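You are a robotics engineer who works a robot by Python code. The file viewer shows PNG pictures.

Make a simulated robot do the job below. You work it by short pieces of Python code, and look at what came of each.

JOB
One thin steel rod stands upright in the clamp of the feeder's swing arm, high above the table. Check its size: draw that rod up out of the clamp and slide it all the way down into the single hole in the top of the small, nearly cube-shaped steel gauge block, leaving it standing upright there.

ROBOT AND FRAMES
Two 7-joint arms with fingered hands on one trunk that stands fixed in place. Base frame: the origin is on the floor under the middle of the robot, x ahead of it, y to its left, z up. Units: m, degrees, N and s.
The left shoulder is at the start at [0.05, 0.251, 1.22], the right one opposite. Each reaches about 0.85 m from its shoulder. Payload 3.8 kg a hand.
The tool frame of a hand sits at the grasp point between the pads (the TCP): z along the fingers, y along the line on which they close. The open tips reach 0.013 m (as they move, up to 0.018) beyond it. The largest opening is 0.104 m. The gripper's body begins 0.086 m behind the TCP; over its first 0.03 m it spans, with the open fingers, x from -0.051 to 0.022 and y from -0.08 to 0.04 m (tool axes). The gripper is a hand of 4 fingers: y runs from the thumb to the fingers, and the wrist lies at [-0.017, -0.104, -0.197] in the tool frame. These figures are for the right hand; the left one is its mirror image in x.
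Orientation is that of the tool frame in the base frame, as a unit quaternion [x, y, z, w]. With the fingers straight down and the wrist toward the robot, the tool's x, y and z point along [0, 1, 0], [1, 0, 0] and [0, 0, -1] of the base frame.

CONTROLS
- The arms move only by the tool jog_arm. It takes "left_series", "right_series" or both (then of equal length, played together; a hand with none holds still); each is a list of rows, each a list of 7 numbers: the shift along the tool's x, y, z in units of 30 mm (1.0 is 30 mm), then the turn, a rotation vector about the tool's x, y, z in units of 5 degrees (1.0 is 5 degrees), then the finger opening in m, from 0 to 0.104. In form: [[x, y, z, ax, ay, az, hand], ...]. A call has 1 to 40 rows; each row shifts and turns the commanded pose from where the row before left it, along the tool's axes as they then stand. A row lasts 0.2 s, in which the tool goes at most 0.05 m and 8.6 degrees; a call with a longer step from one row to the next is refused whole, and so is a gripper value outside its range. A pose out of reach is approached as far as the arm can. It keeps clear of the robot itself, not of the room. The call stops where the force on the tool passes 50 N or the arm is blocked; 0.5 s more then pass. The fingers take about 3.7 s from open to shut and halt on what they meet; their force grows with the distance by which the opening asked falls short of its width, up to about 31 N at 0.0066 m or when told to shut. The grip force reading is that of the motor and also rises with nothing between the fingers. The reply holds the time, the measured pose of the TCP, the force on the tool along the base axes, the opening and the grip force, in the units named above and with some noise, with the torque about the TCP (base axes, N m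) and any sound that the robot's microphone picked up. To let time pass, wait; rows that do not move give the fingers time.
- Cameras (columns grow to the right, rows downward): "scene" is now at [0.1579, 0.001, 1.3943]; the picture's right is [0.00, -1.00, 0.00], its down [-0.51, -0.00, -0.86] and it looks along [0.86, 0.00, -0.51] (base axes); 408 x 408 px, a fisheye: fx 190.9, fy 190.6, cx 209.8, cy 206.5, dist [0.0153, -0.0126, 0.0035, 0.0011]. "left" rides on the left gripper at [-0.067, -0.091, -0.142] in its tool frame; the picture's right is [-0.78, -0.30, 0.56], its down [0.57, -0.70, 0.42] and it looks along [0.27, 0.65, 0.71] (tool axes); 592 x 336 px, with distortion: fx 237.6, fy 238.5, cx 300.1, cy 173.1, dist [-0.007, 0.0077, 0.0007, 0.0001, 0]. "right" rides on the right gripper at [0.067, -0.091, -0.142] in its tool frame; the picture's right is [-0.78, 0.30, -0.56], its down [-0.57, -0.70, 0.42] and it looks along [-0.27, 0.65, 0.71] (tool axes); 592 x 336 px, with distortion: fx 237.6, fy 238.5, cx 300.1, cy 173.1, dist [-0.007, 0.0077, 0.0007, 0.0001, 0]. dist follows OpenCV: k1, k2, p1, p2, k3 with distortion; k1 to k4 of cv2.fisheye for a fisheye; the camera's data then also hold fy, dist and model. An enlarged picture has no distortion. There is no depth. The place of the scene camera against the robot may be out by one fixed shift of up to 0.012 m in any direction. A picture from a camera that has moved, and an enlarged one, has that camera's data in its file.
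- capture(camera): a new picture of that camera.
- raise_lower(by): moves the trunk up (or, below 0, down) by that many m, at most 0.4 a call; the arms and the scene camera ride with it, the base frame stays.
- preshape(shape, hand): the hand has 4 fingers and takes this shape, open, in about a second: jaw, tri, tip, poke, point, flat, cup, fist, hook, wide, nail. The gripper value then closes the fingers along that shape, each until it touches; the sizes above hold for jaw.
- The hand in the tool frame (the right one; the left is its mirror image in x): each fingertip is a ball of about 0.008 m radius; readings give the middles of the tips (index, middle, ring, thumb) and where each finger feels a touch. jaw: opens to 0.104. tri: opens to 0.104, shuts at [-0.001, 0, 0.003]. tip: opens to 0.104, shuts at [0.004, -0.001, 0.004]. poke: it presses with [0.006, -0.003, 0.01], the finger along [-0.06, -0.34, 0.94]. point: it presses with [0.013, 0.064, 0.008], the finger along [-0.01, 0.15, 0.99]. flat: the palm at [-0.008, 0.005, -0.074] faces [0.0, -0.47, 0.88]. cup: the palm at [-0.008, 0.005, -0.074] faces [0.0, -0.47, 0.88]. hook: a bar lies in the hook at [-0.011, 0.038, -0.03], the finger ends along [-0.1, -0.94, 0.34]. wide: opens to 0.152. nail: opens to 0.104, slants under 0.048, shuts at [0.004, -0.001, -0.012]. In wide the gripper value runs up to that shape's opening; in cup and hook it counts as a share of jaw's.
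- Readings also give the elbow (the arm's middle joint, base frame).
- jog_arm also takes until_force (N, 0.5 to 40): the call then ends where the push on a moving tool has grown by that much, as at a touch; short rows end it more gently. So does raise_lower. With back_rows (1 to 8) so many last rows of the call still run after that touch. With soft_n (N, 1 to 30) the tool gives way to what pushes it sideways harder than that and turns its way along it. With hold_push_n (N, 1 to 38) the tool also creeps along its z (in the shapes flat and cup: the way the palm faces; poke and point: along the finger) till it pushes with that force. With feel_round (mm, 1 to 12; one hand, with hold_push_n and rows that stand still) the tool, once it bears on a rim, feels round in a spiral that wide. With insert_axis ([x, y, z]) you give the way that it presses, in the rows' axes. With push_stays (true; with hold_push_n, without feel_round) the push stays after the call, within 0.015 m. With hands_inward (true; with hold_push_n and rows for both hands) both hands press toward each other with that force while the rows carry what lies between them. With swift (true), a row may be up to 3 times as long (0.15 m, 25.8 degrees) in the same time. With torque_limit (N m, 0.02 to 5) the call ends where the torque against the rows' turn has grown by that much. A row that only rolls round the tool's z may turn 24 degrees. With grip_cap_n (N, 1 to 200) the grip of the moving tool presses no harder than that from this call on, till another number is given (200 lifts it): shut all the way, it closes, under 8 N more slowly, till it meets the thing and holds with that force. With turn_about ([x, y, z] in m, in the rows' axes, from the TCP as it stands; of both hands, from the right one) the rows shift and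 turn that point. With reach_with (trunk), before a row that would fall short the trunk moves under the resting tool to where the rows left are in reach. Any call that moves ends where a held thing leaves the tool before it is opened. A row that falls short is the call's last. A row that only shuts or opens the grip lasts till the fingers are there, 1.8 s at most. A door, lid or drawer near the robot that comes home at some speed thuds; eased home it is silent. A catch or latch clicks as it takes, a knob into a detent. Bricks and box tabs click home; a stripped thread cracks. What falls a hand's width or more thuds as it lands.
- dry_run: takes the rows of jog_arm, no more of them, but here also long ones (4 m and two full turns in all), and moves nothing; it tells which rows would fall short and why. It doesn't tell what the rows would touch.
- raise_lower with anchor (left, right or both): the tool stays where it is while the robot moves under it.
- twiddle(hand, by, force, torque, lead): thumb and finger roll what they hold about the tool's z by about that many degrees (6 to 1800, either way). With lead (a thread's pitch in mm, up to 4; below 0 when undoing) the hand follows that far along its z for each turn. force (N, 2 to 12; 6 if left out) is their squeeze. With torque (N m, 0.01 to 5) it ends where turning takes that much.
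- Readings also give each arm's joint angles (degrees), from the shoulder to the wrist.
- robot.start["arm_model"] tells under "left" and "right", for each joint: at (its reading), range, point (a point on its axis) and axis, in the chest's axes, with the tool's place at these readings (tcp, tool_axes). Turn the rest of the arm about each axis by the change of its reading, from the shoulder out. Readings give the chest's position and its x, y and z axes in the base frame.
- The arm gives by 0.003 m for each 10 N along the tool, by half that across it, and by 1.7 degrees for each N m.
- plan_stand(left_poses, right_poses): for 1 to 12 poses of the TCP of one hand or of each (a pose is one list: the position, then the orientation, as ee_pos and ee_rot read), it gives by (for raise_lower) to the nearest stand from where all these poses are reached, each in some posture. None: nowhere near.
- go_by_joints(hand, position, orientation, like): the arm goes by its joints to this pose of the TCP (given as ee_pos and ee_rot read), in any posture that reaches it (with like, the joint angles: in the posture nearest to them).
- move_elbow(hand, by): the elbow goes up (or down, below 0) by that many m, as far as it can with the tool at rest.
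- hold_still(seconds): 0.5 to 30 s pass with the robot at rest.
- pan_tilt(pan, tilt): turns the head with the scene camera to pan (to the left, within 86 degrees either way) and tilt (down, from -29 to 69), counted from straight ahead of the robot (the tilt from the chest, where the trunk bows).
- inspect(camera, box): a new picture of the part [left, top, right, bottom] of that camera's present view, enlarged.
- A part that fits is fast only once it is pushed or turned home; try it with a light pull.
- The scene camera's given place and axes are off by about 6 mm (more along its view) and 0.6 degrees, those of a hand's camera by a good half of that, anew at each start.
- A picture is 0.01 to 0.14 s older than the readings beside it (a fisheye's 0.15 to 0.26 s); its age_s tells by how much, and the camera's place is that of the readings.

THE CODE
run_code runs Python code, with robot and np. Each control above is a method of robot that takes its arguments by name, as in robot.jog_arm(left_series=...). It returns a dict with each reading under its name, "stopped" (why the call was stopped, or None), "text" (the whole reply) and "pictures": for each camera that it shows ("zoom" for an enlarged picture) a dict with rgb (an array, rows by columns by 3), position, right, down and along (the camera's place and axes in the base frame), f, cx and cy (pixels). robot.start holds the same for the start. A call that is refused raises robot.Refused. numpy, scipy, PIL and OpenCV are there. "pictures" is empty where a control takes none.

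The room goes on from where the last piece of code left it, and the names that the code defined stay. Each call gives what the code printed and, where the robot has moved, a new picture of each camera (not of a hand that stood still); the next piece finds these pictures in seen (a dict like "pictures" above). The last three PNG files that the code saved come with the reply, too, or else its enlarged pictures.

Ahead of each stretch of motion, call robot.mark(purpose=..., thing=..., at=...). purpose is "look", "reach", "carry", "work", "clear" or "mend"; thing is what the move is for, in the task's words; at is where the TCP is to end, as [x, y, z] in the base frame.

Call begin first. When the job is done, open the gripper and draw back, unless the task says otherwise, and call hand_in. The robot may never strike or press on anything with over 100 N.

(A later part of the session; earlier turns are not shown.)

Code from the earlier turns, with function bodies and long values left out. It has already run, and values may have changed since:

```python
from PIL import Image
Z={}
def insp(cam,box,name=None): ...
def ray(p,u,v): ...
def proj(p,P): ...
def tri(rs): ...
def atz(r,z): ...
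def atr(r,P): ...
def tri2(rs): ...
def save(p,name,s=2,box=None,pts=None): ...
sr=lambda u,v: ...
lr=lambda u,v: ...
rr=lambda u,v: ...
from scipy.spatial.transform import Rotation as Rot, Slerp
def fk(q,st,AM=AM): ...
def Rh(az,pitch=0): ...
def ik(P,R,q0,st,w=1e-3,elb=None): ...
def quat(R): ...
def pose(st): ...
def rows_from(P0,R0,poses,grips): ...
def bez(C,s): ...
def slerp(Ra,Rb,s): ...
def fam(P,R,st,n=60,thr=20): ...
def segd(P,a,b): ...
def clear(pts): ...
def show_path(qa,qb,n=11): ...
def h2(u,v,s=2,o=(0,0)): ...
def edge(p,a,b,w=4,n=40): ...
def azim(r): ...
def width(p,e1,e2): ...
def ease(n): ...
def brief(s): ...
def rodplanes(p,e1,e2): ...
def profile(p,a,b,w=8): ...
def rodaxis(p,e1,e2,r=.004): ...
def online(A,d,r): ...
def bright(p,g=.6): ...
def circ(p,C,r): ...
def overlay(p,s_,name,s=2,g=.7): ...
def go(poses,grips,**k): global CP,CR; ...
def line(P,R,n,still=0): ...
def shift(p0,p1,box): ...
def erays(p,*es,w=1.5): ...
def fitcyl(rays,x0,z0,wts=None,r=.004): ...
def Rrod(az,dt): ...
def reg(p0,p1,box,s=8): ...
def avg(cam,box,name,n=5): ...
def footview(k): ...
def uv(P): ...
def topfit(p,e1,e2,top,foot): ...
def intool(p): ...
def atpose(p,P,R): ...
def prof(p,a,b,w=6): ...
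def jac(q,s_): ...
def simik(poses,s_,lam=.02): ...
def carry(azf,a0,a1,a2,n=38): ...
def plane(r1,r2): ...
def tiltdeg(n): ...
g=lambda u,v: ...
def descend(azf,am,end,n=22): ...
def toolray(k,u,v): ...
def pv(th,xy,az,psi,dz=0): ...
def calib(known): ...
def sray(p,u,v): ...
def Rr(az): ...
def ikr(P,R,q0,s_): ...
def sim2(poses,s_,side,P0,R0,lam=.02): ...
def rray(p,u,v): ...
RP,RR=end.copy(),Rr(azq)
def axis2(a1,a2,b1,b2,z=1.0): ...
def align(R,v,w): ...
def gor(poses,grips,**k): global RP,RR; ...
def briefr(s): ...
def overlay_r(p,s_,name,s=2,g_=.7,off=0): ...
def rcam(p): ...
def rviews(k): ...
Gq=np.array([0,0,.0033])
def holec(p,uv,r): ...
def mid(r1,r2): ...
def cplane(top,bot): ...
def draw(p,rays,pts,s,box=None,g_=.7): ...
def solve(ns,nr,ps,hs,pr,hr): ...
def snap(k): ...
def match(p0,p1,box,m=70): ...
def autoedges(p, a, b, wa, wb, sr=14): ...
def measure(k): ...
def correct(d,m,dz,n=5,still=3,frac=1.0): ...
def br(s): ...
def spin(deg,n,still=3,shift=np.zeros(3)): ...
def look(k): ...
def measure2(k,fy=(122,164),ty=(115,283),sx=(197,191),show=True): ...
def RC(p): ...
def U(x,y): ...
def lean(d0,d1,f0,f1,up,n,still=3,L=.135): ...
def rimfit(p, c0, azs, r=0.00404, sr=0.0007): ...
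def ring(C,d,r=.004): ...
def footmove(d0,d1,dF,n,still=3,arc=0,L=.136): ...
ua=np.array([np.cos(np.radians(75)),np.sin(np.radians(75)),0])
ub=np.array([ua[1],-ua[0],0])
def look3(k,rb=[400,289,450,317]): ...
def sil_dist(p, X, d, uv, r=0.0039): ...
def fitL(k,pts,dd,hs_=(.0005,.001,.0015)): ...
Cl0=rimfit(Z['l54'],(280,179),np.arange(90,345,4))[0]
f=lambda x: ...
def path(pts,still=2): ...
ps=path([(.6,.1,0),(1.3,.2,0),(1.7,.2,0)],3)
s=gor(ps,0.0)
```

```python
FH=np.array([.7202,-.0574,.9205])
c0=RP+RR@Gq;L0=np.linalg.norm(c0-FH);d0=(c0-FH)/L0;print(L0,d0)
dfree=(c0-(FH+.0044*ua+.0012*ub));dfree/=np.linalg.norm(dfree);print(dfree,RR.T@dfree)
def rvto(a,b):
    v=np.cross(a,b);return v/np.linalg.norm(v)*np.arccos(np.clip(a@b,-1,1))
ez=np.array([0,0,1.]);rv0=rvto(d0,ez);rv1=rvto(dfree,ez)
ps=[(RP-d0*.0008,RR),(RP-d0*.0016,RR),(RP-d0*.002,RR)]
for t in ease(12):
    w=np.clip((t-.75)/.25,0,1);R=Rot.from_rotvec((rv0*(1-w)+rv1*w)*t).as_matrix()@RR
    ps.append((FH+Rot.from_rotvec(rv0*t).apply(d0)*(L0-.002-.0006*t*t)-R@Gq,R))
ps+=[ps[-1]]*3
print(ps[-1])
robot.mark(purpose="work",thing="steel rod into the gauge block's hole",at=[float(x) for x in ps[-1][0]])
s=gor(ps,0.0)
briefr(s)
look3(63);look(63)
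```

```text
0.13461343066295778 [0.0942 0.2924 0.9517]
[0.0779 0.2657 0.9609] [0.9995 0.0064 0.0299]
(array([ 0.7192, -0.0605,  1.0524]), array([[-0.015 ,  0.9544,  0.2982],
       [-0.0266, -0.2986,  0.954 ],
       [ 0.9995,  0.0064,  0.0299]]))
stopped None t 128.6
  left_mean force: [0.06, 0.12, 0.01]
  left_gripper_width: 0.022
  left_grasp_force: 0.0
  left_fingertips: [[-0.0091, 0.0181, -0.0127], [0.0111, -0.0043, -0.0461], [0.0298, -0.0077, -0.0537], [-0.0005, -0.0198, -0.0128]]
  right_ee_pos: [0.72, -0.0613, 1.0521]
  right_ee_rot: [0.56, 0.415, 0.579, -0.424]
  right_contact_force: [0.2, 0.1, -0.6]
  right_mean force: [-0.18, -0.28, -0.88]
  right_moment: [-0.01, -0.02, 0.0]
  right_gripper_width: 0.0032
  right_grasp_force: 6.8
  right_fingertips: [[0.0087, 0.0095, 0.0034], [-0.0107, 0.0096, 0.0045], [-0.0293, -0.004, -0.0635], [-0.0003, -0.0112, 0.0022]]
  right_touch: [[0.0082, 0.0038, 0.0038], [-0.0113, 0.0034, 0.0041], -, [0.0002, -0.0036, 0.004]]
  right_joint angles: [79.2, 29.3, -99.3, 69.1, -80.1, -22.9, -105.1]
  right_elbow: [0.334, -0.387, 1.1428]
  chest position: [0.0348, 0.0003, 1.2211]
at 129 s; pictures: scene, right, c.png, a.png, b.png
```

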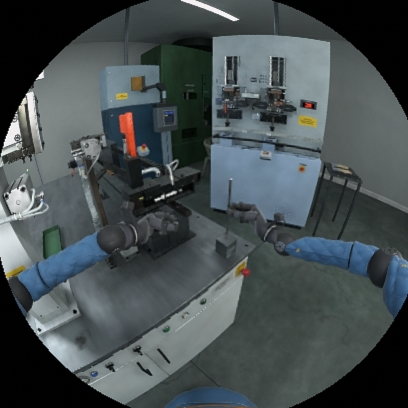

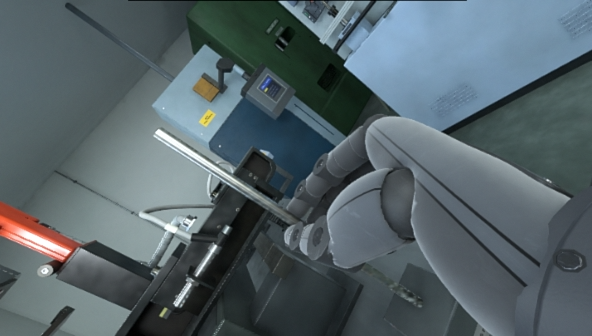

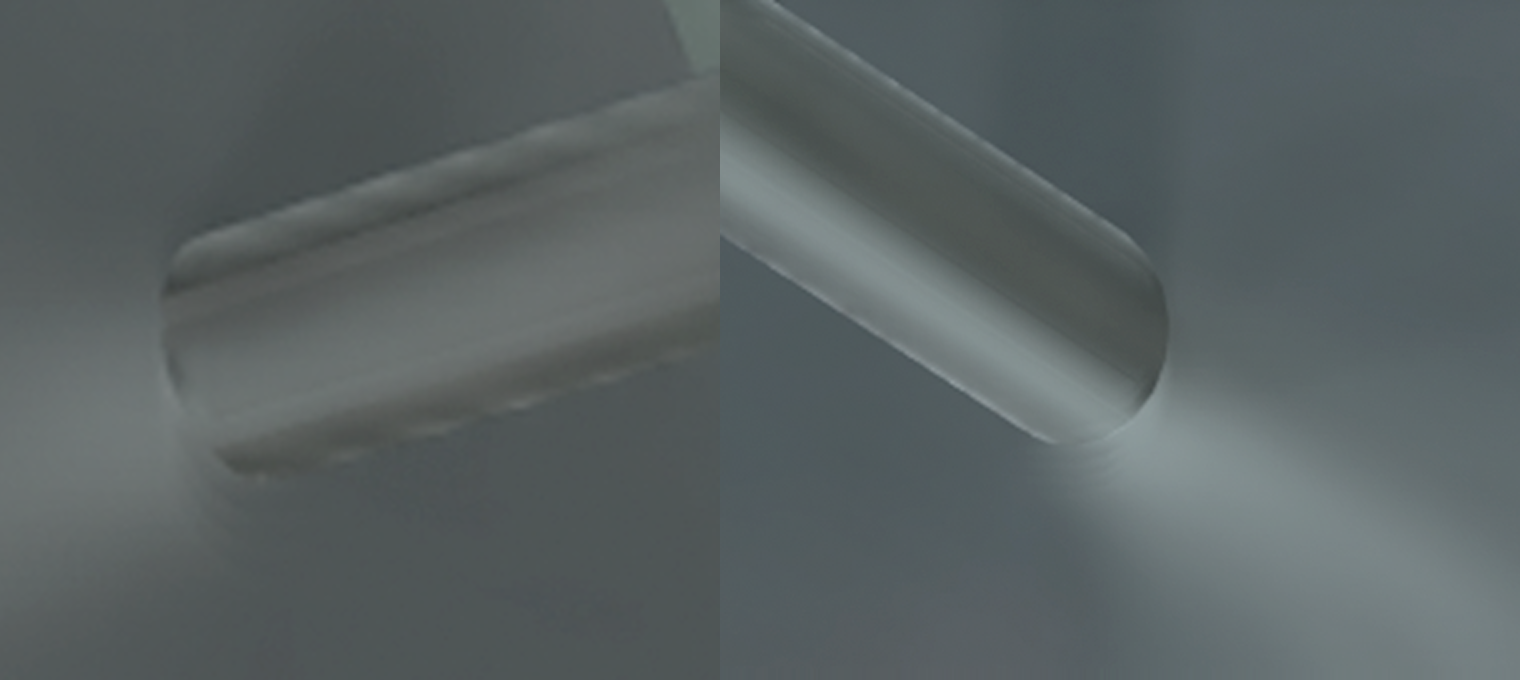

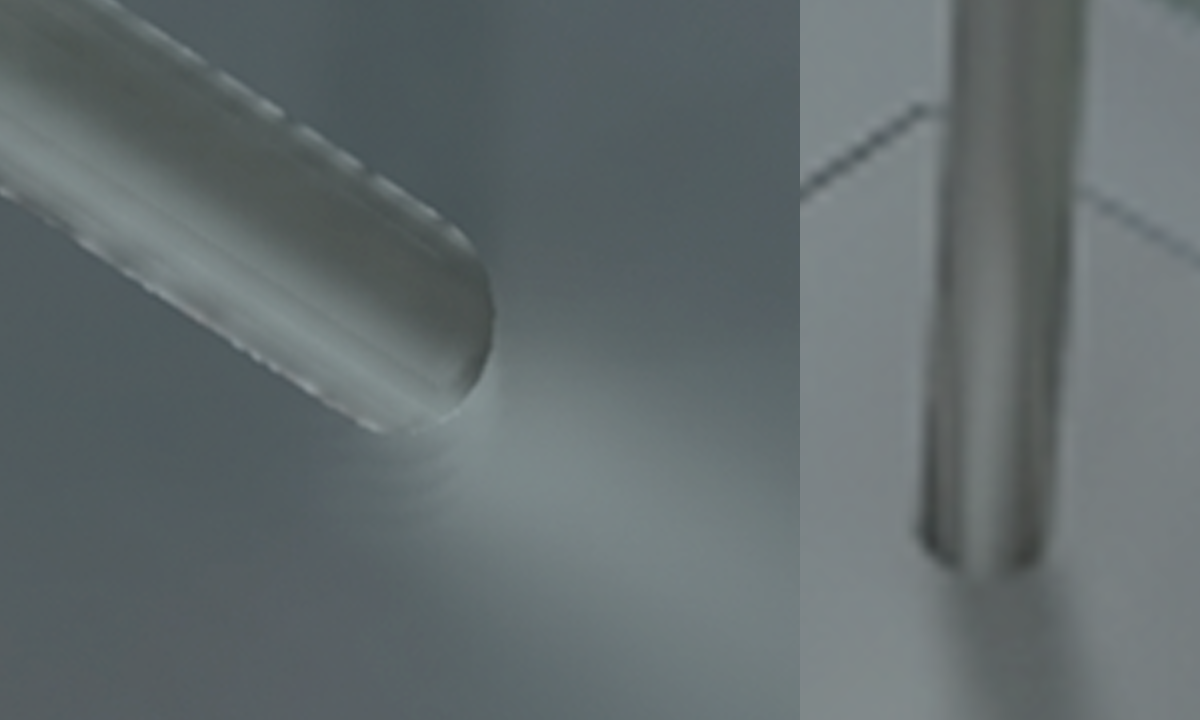

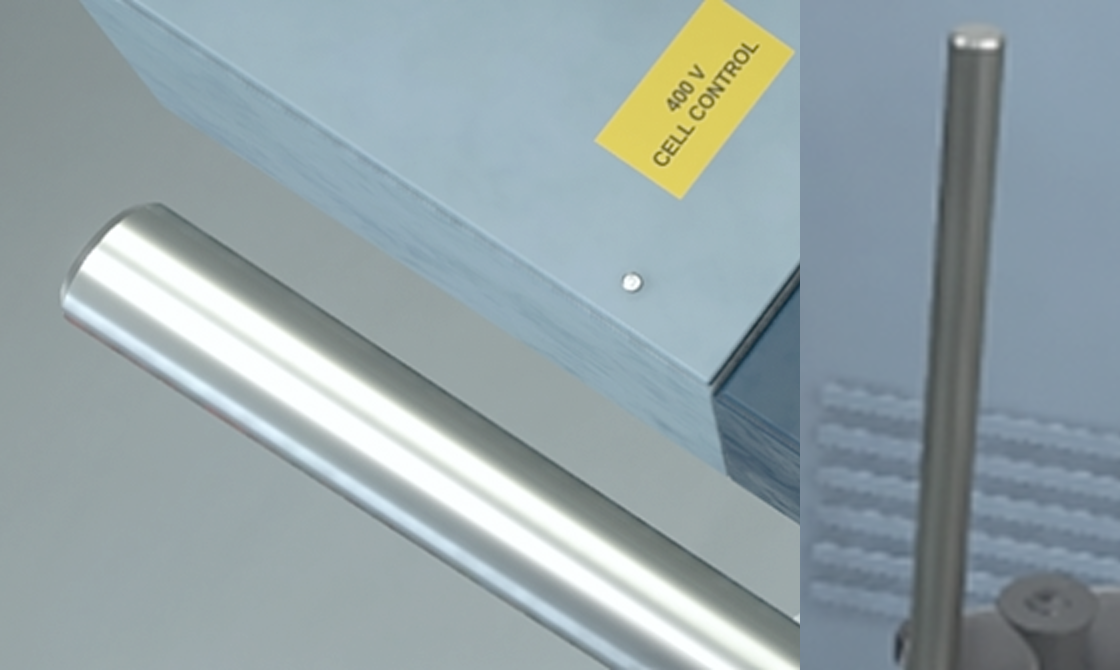

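```python
o=measure2(63,fy=(100,139),ty=(118,281),sx=(204,198))
avg('left',[455,180,515,214],'l63t',3)
Image.fromarray(np.hstack([bright(Z['l63'],.7),bright(Z['l63t'],.7)])).save('c.png')
```

```text
0.93468803 0.9965664 [-0.0625  0.1875]
dir [ 0.0165 -0.0079  0.9998] tilt 1.05 hole minus axis (mm) [-0.4346  0.0756]
at 129 s; pictures: a.png, b.png, c.png
```

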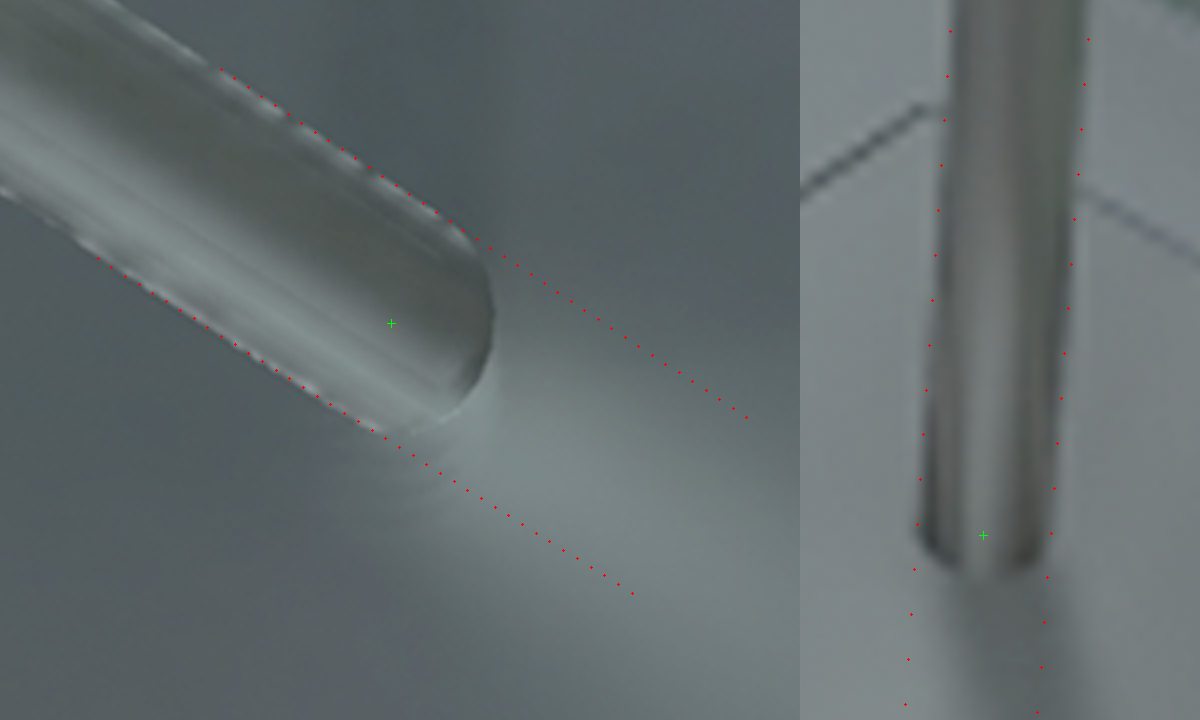

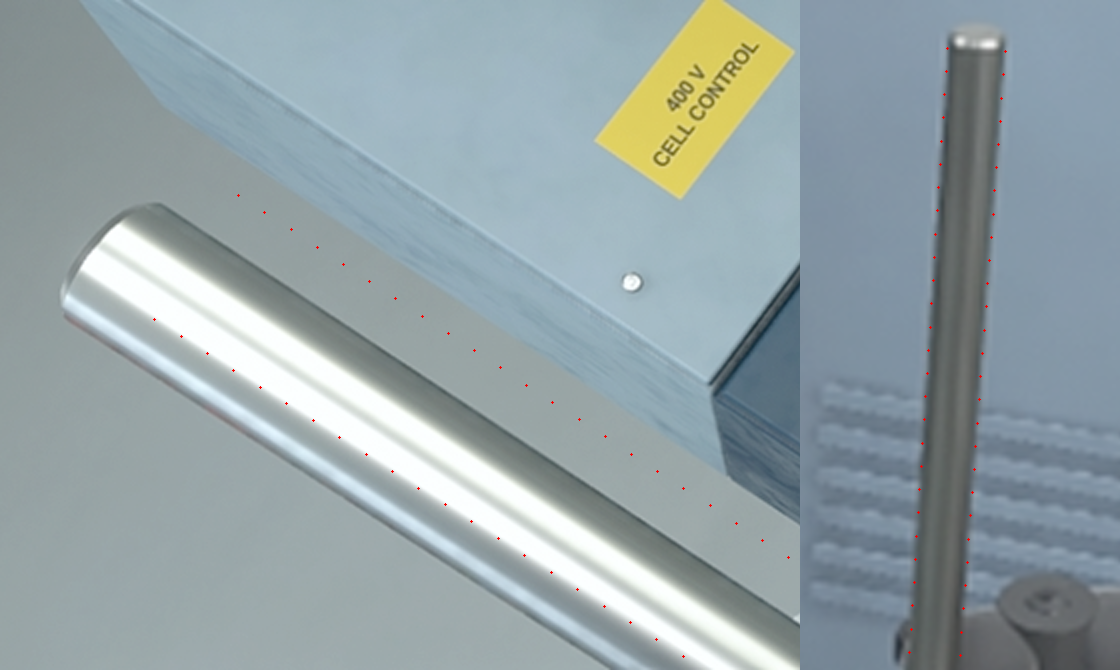

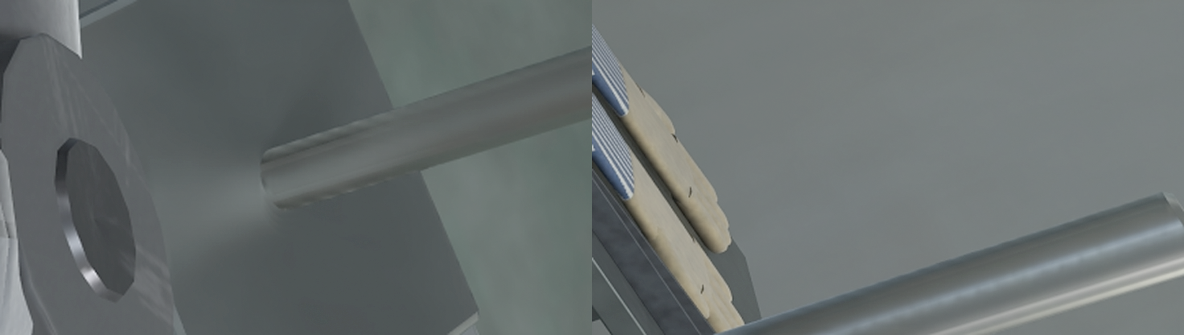

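```python
o=measure2(63,fy=(100,139),ty=(145,300),sx=(204,198))
p=avg('left',[468,196,528,230],'l63t',3)
a,b=[proj(p,[ray(Z['l63t'],*q)[0]+ray(Z['l63t'],*q)[1]])[0] for q in ((400,295),(560,243))]
lt=autoedges(p,a,b,84,88,8);lb=autoedges(Z['l63'],(305,171),(390,145),64,66,6)
nl=cplane(lt,lb);print('left plane normal',nl,' n.d',nl@o[0])
Image.fromarray(np.hstack([draw(Z['l63'],lb,[],2)[:,400:1100],draw(p,lt,[],2)[:,100:1000]])).save('c.png')
print(o[0],s['right_ee_pos'],RP)
```

```text
0.93468803 0.9965664 [-0.0625  0.1875]
dir [ 0.0024 -0.0062  1.    ] tilt 0.38 hole minus axis (mm) [-0.4272  0.0747]
left plane normal [0.8398 0.5376 0.0763]  n.d 0.07495419671026317
[ 0.0024 -0.0062  1.    ] [0.72, -0.0613, 1.0521] [ 0.7192 -0.0605  1.0524]
at 129 s; pictures: a.png, b.png, c.png
```

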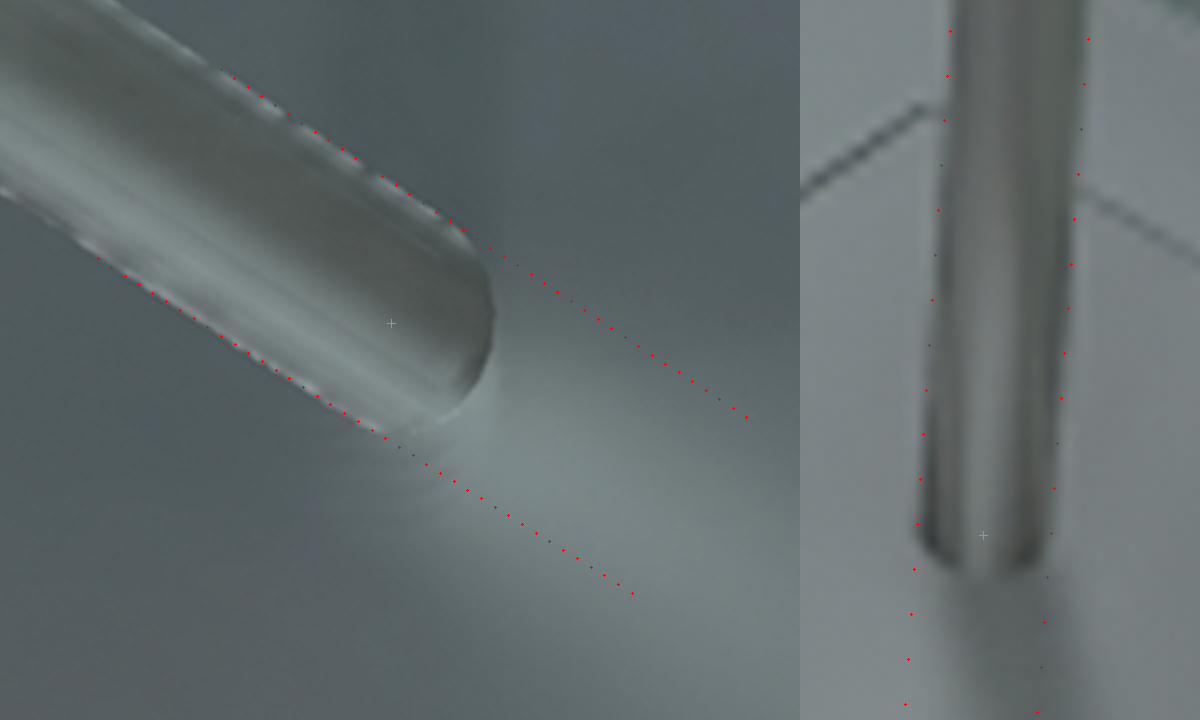

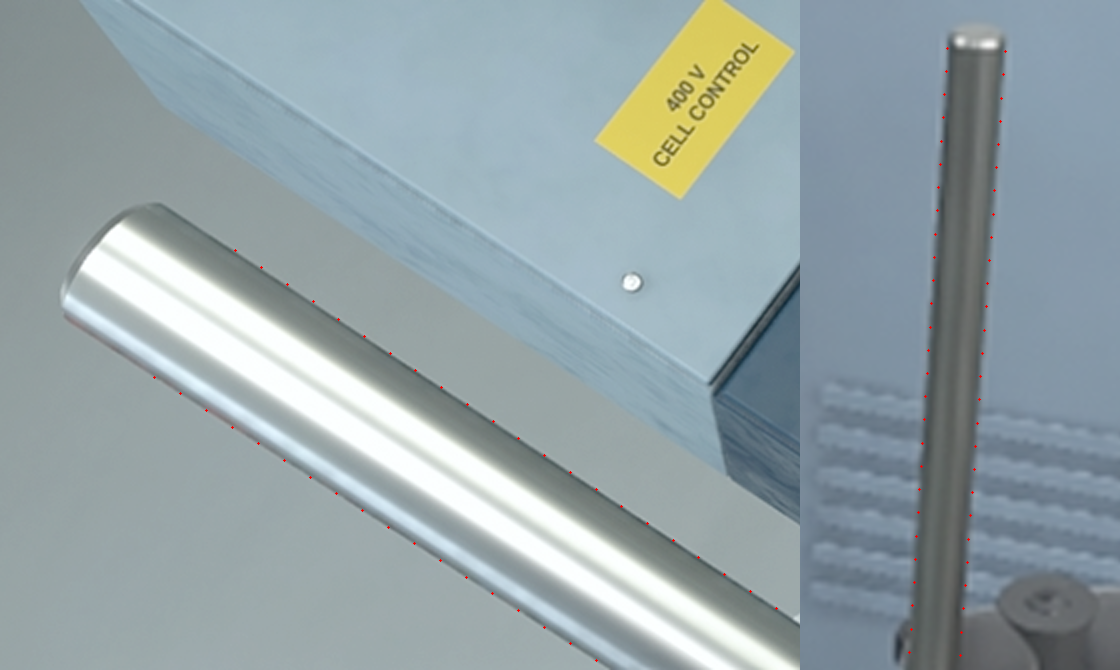

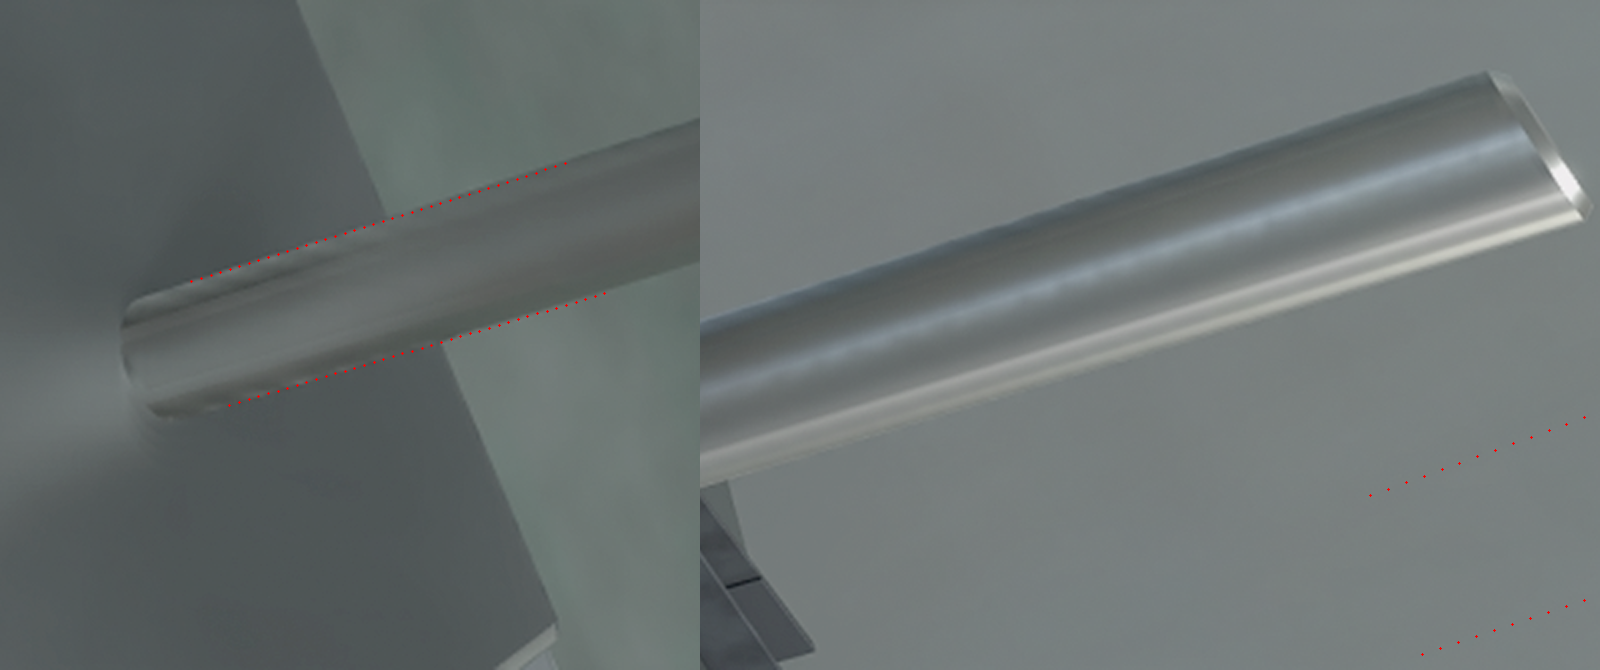

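```python
Zin=RP[2]
dz=np.cumsum([.5,.8,1.1]+[1.5]*37)*1e-3
ps=[(RP+np.array([-.0003,.0007,0])*min(1,(i+1)/3)-ez*z,RR.copy()) for i,z in enumerate(dz)]
robot.mark(purpose="work",thing="slide the steel rod down the gauge block's hole",at=[float(x) for x in ps[-1][0]])
Pax=ps[-1][0].copy();Rax=RR.copy()
s=gor(ps,0.0,until_force=2.5)
briefr(s);print('down',Zin-s['right_ee_pos'][2])
avg('scene',[195,178,275,258],'s64w',2);save(Z['s64w'],'a.png',2)
```

```text
stopped stopped in row 17 (right hand): the force on the tool changed by as much as was asked; the commanded pose now lies on the row's line, as far along as the tool got t 132.5
  left_gripper_width: 0.022
  left_grasp_force: 0.0
  left_fingertips: [[-0.0091, 0.0181, -0.0127], [0.0111, -0.0043, -0.0461], [0.0298, -0.0077, -0.0537], [-0.0005, -0.0198, -0.0128]]
  right_ee_pos: [0.72, -0.0595, 1.0303]
  right_ee_rot: [0.561, 0.414, 0.578, -0.424]
  right_contact_force: [0.0, -0.6, -1.6]
  right_moment: [-0.03, 0.02, 0.01]
  right_gripper_width: 0.0038
  right_grasp_force: 6.5
  right_fingertips: [[0.0087, 0.0095, 0.0034], [-0.0107, 0.0096, 0.0045], [-0.0293, -0.004, -0.0635], [-0.0004, -0.0098, 0.0031]]
  right_touch: [[0.0079, 0.004, 0.0043], [-0.0112, 0.0033, 0.0045], -, [-0.0006, -0.004, 0.0021]]
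  right_joint angles: [77.3, 27.8, -100.0, 66.5, -83.5, -24.6, -102.2]
  right_elbow: [0.3343, -0.376, 1.1285]
  chest position: [0.034, 0.0004, 1.2226]
  stopped in row 17 (right hand): the force on the tool changed by as much as was asked; the commanded pose now lies on the row's line, as far along as the tool got
down 0.0221148990926483
at 133 s; pictures: scene, right, a.png
```

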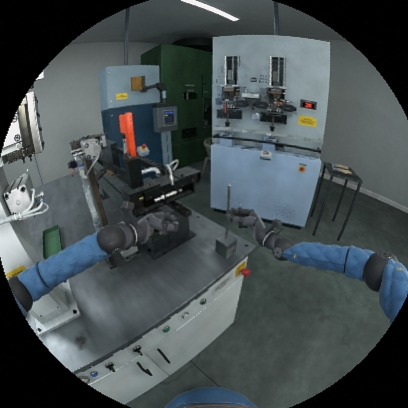

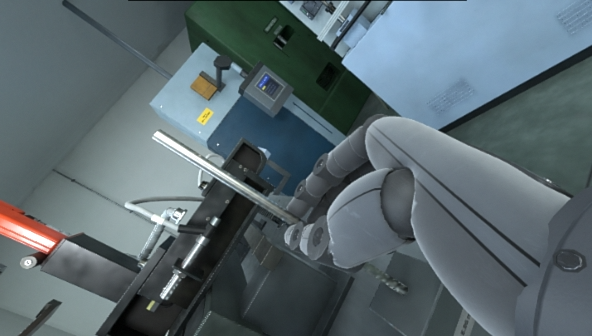

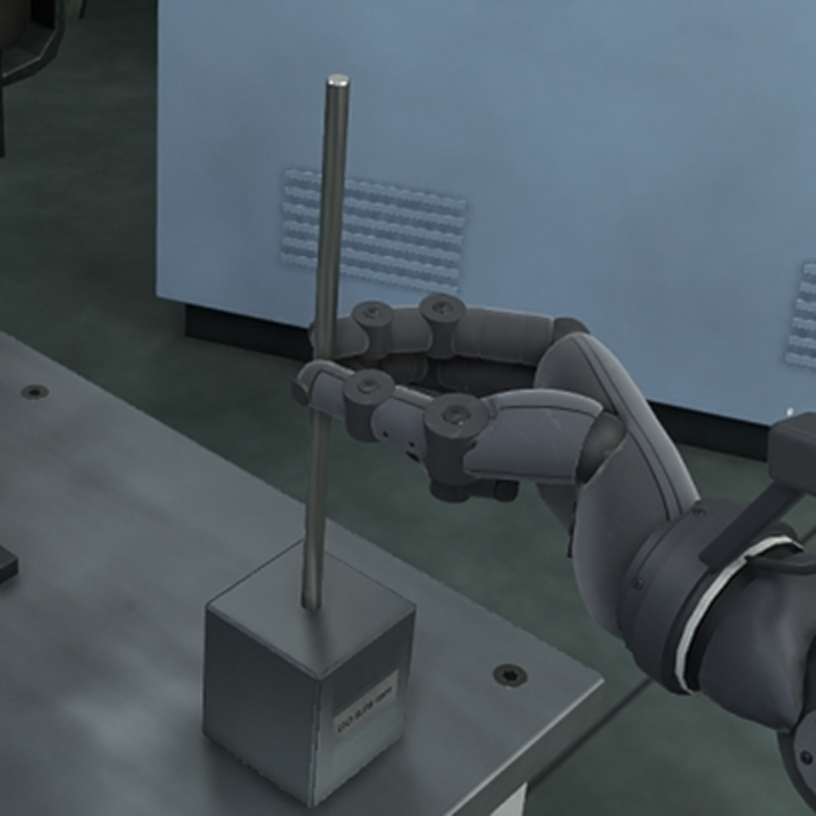

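```python
p=avg('scene',[222,238,240,256],'lab',6)
p2=avg('left',[440,200,500,234],'l64t',3)
Image.fromarray(np.hstack([draw(p,[],[],2)[70:740],draw(p2,[],[],2)])).save('c.png')
snap(64)
Image.fromarray(np.hstack([bright(Z['r63_top'],.7),bright(Z['r64_top'],.7)])).save('b.png')
print(Pax,RP)
```

```text
[ 0.7189 -0.0598  0.9945] [ 0.72   -0.0595  1.0303]
at 133 s; pictures: c.png, b.png
```

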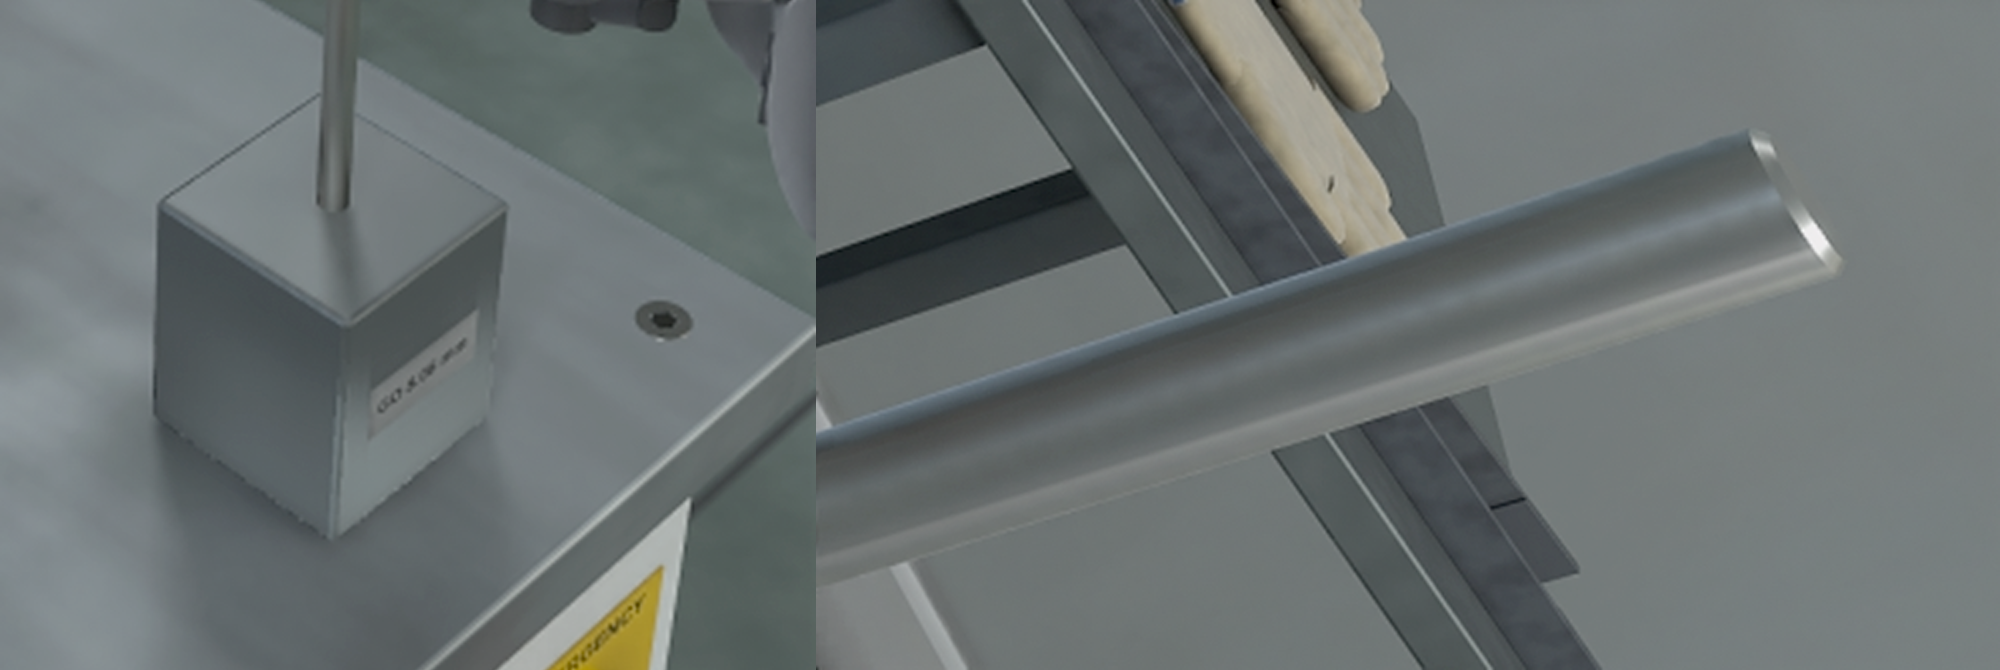

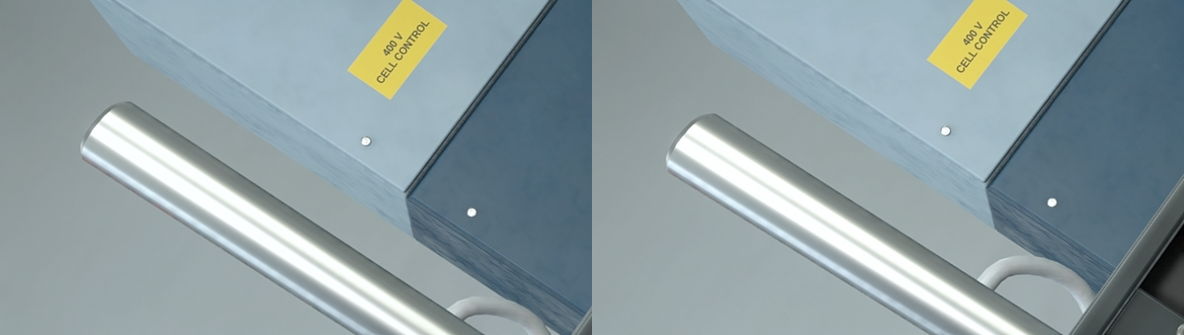

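```python
RP=np.r_[Pax[:2],RP[2]];RR=Rax.copy()
dz=np.cumsum([.6,.9]+[1.2]*34)*1e-3
ps=[(RP-ez*z,RR.copy()) for z in dz]
robot.mark(purpose="work",thing="slide the steel rod down the gauge block's hole",at=[float(x) for x in ps[-1][0]])
s=gor(ps,0.0,until_force=4.5)
briefr(s);print('down',Zin-s['right_ee_pos'][2])
avg('scene',[195,178,275,258],'s65w',2);save(Z['s65w'],'a.png',2)
avg('right',[140,110,240,167],'r65_top',2)
Image.fromarray(np.hstack([bright(Z['r64_top'],.7),bright(Z['r65_top'],.7)])).save('b.png')
```

```text
stopped stopped in row 10 (right hand): the force on the tool changed by as much as was asked; the commanded pose now lies on the row's line, as far along as the tool got t 135.1
  left_gripper_width: 0.022
  left_grasp_force: 0.0
  left_fingertips: [[-0.0091, 0.0181, -0.0127], [0.0111, -0.0043, -0.0461], [0.0298, -0.0077, -0.0537], [-0.0005, -0.0198, -0.0128]]
  right_ee_pos: [0.7205, -0.0589, 1.0236]
  right_ee_rot: [0.56, 0.414, 0.579, -0.424]
  right_contact_force: [-0.6, -0.7, 0.4]
  right_moment: [0.02, -0.02, -0.02]
  right_gripper_width: 0.0028
  right_grasp_force: 6.3
  right_fingertips: [[0.0087, 0.0095, 0.0034], [-0.0107, 0.0096, 0.0045], [-0.0293, -0.004, -0.0635], [0.0009, -0.0109, 0.0036]]
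  right_touch: [[0.0082, 0.0038, 0.0042], [-0.0112, 0.0038, 0.004], -, [0.0, -0.0038, 0.0032]]
  right_joint angles: [76.8, 27.2, -100.4, 65.1, -85.2, -25.3, -100.4]
  right_elbow: [0.3331, -0.3722, 1.1272]
  chest position: [0.0338, 0.0004, 1.2226]
  stopped in row 10 (right hand): the force on the tool changed by as much as was asked; the commanded pose now lies on the row's line, as far along as the tool got
down 0.028814899092648227
at 135 s; pictures: scene, right, a.png, b.png
```

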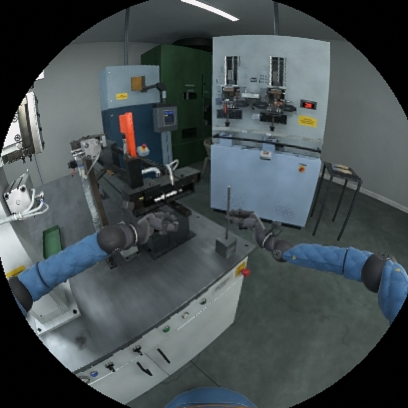

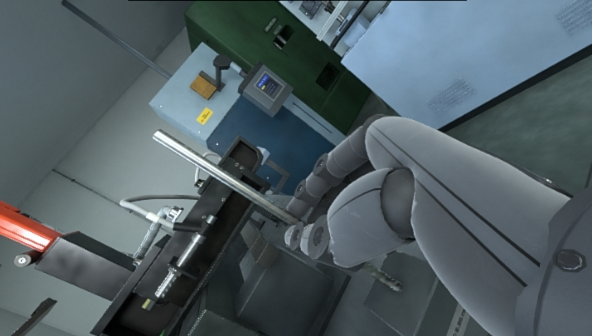

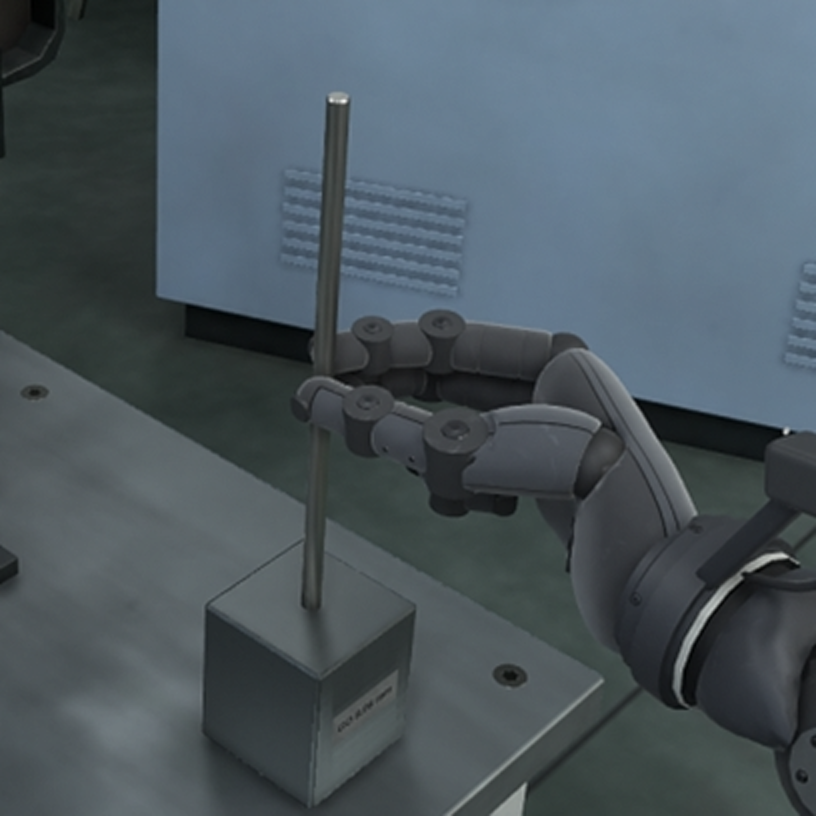

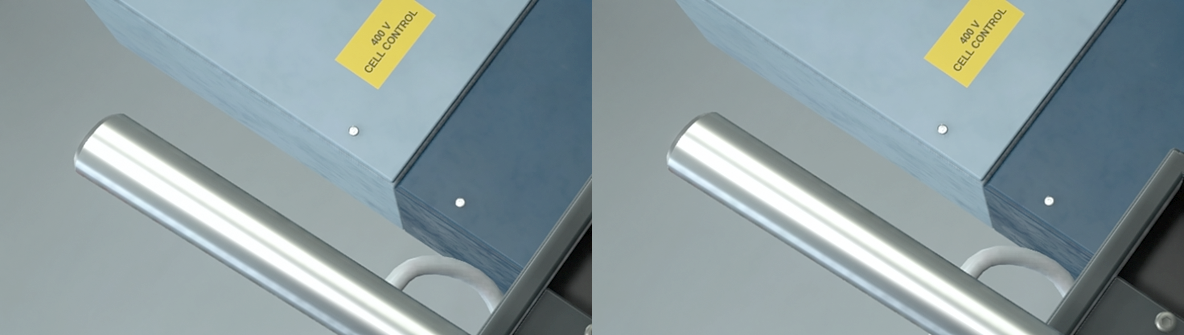

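```python
h_=robot.hold_still(seconds=1.0)
briefr(h_)
```

```text
stopped None t 136.1
  left_mean force: [0.08, 0.03, -0.25]
  left_gripper_width: 0.022
  left_grasp_force: 0.1
  left_fingertips: [[-0.0091, 0.0181, -0.0127], [0.0111, -0.0043, -0.0461], [0.0298, -0.0077, -0.0537], [-0.0005, -0.0198, -0.0128]]
  right_ee_pos: [0.7202, -0.0584, 1.0236]
  right_ee_rot: [0.56, 0.415, 0.579, -0.423]
  right_contact_force: [-0.2, -2.0, -1.2]
  right_mean force: [-0.01, -1.08, -0.28]
  right_moment: [-0.04, -0.02, 0.0]
  right_gripper_width: 0.0042
  right_grasp_force: 7.2
  right_fingertips: [[0.0076, 0.0104, 0.0044], [-0.0107, 0.0096, 0.0045], [-0.0293, -0.004, -0.0635], [-0.0002, -0.0097, 0.0031]]
  right_touch: [[0.0079, 0.0044, 0.0039], [-0.0112, 0.004, 0.0035], -, [0.0008, -0.0039, 0.0037]]
  right_joint angles: [76.7, 27.2, -100.3, 65.2, -85.0, -25.3, -100.7]
  right_elbow: [0.3343, -0.3727, 1.1243]
  chest position: [0.0339, 0.0003, 1.2226]
at 136 s; pictures: scene
```

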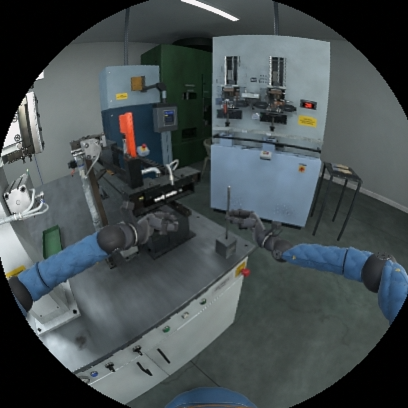

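```python
RP=np.r_[Pax[:2],1.0236];RR=Rax.copy()
dz=np.cumsum([.2,.5,.9]+[1.2]*30)*1e-3
ps=[(RP-ez*z+np.array([0,-1,0])*(.0012*min(1,(i+1)/2)+.015*z),RR.copy()) for i,z in enumerate(dz)]
robot.mark(purpose="work",thing="slide the steel rod down the gauge block's hole",at=[float(x) for x in ps[-1][0]])
s=gor(ps,0.0,until_force=4.5)
briefr(s);print('down',Zin-s['right_ee_pos'][2])
avg('scene',[195,178,275,258],'s66w',2);save(Z['s66w'],'a.png',2)
avg('right',[140,110,240,167],'r66_top',2)
Image.fromarray(np.hstack([bright(Z['r65_top'],.7),bright(Z['r66_top'],.7)])).save('b.png')
```

```text
stopped stopped in row 33 (right hand): the force on the tool changed by as much as was asked; the commanded pose now lies on the row's line, as far along as the tool got t 143.2
  left_gripper_width: 0.022
  left_grasp_force: 0.0
  left_fingertips: [[-0.0091, 0.0181, -0.0127], [0.0111, -0.0043, -0.0461], [0.0298, -0.0077, -0.0537], [-0.0005, -0.0198, -0.0128]]
  right_ee_pos: [0.7195, -0.0615, 0.9916]
  right_ee_rot: [0.56, 0.415, 0.579, -0.423]
  right_contact_force: [-0.3, 0.5, 2.1]
  right_moment: [0.0, 0.01, -0.01]
  right_gripper_width: 0.0052
  right_grasp_force: 7.4
  right_fingertips: [[0.0076, 0.0104, 0.0044], [-0.0107, 0.0096, 0.0045], [-0.0293, -0.004, -0.0635], [-0.0002, -0.0097, 0.0031]]
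  right_touch: [[0.0077, 0.004, 0.0041], [-0.0107, 0.0041, 0.0042], -, [-0.0005, -0.0045, 0.0036]]
  right_joint angles: [74.2, 24.5, -102.3, 59.4, -90.6, -28.8, -94.4]
  right_elbow: [0.3356, -0.3559, 1.112]
  chest position: [0.0336, 0.0007, 1.2226]
  stopped in row 33 (right hand): the force on the tool changed by as much as was asked; the commanded pose now lies on the row's line, as far along as the tool got
down 0.060814899092648256
at 143 s; pictures: scene, right, a.png, b.png
```

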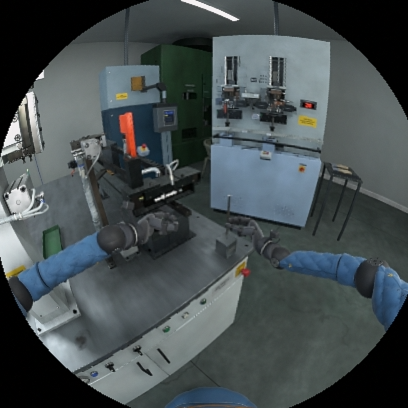

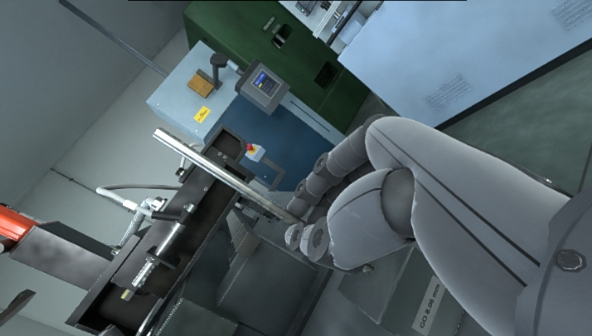

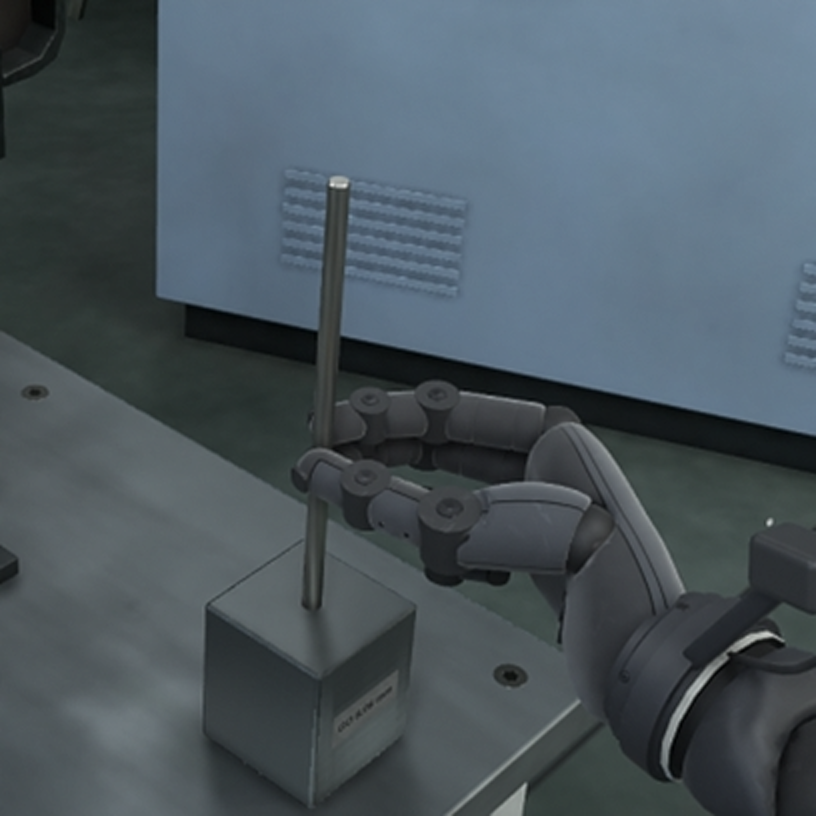

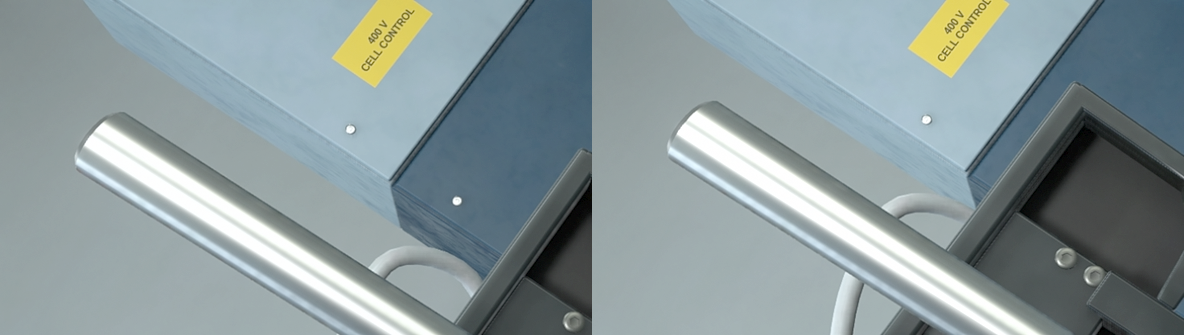

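```python
tb=proj(robot.capture(camera='left')['pictures']['left'],[Cl0+ez*.186])[0];print(tb)
TB=[int(tb[0])-30,int(tb[1])-17,int(tb[0])+30,int(tb[1])+17]
avg('left',TB,'l66t',3);avg('left',[303,247,353,275],'l66',3)
ps=[(RP-ez*z,RR.copy()) for z in (.0007,.0014,.002,.002,.002,.002)]
robot.mark(purpose="work",thing="press the steel rod home in the gauge block",at=[float(x) for x in ps[-1][0]])
s=gor(ps,0.0);briefr(s)
avg('left',TB,'l67t',3);avg('left',[303,247,353,275],'l67',3)
Image.fromarray(np.vstack([np.hstack([bright(Z['l%d'%k],.7),bright(Z['l%dt'%k],.7)]) for k in (66,67)])).save('c.png')
```

```text
[453.5423 221.8522]
stopped None t 144.4
  left_mean force: [0.03, 0.04, 0.01]
  left_gripper_width: 0.022
  left_grasp_force: 0.1
  left_fingertips: [[-0.0091, 0.0181, -0.0127], [0.0111, -0.0043, -0.0461], [0.0298, -0.0077, -0.0537], [-0.0005, -0.0198, -0.0128]]
  right_ee_pos: [0.7197, -0.0617, 0.9911]
  right_ee_rot: [0.559, 0.414, 0.58, -0.424]
  right_contact_force: [0.7, 1.3, 4.8]
  right_mean force: [-0.41, 1.32, 4.39]
  right_moment: [0.01, -0.01, -0.01]
  right_gripper_width: 0.0051
  right_grasp_force: 7.2
  right_fingertips: [[0.0076, 0.0104, 0.0044], [-0.0107, 0.0096, 0.0045], [-0.0293, -0.004, -0.0635], [-0.0002, -0.0097, 0.0031]]
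  right_touch: [[0.0084, 0.0039, 0.0036], [-0.0118, 0.004, 0.0047], -, [-0.0001, -0.0038, 0.0041]]
  right_joint angles: [74.1, 24.3, -102.5, 58.9, -91.1, -29.2, -93.6]
  right_elbow: [0.3325, -0.3565, 1.1117]
  chest position: [0.0341, -0.0005, 1.2217]
at 144 s; pictures: scene, c.png
```

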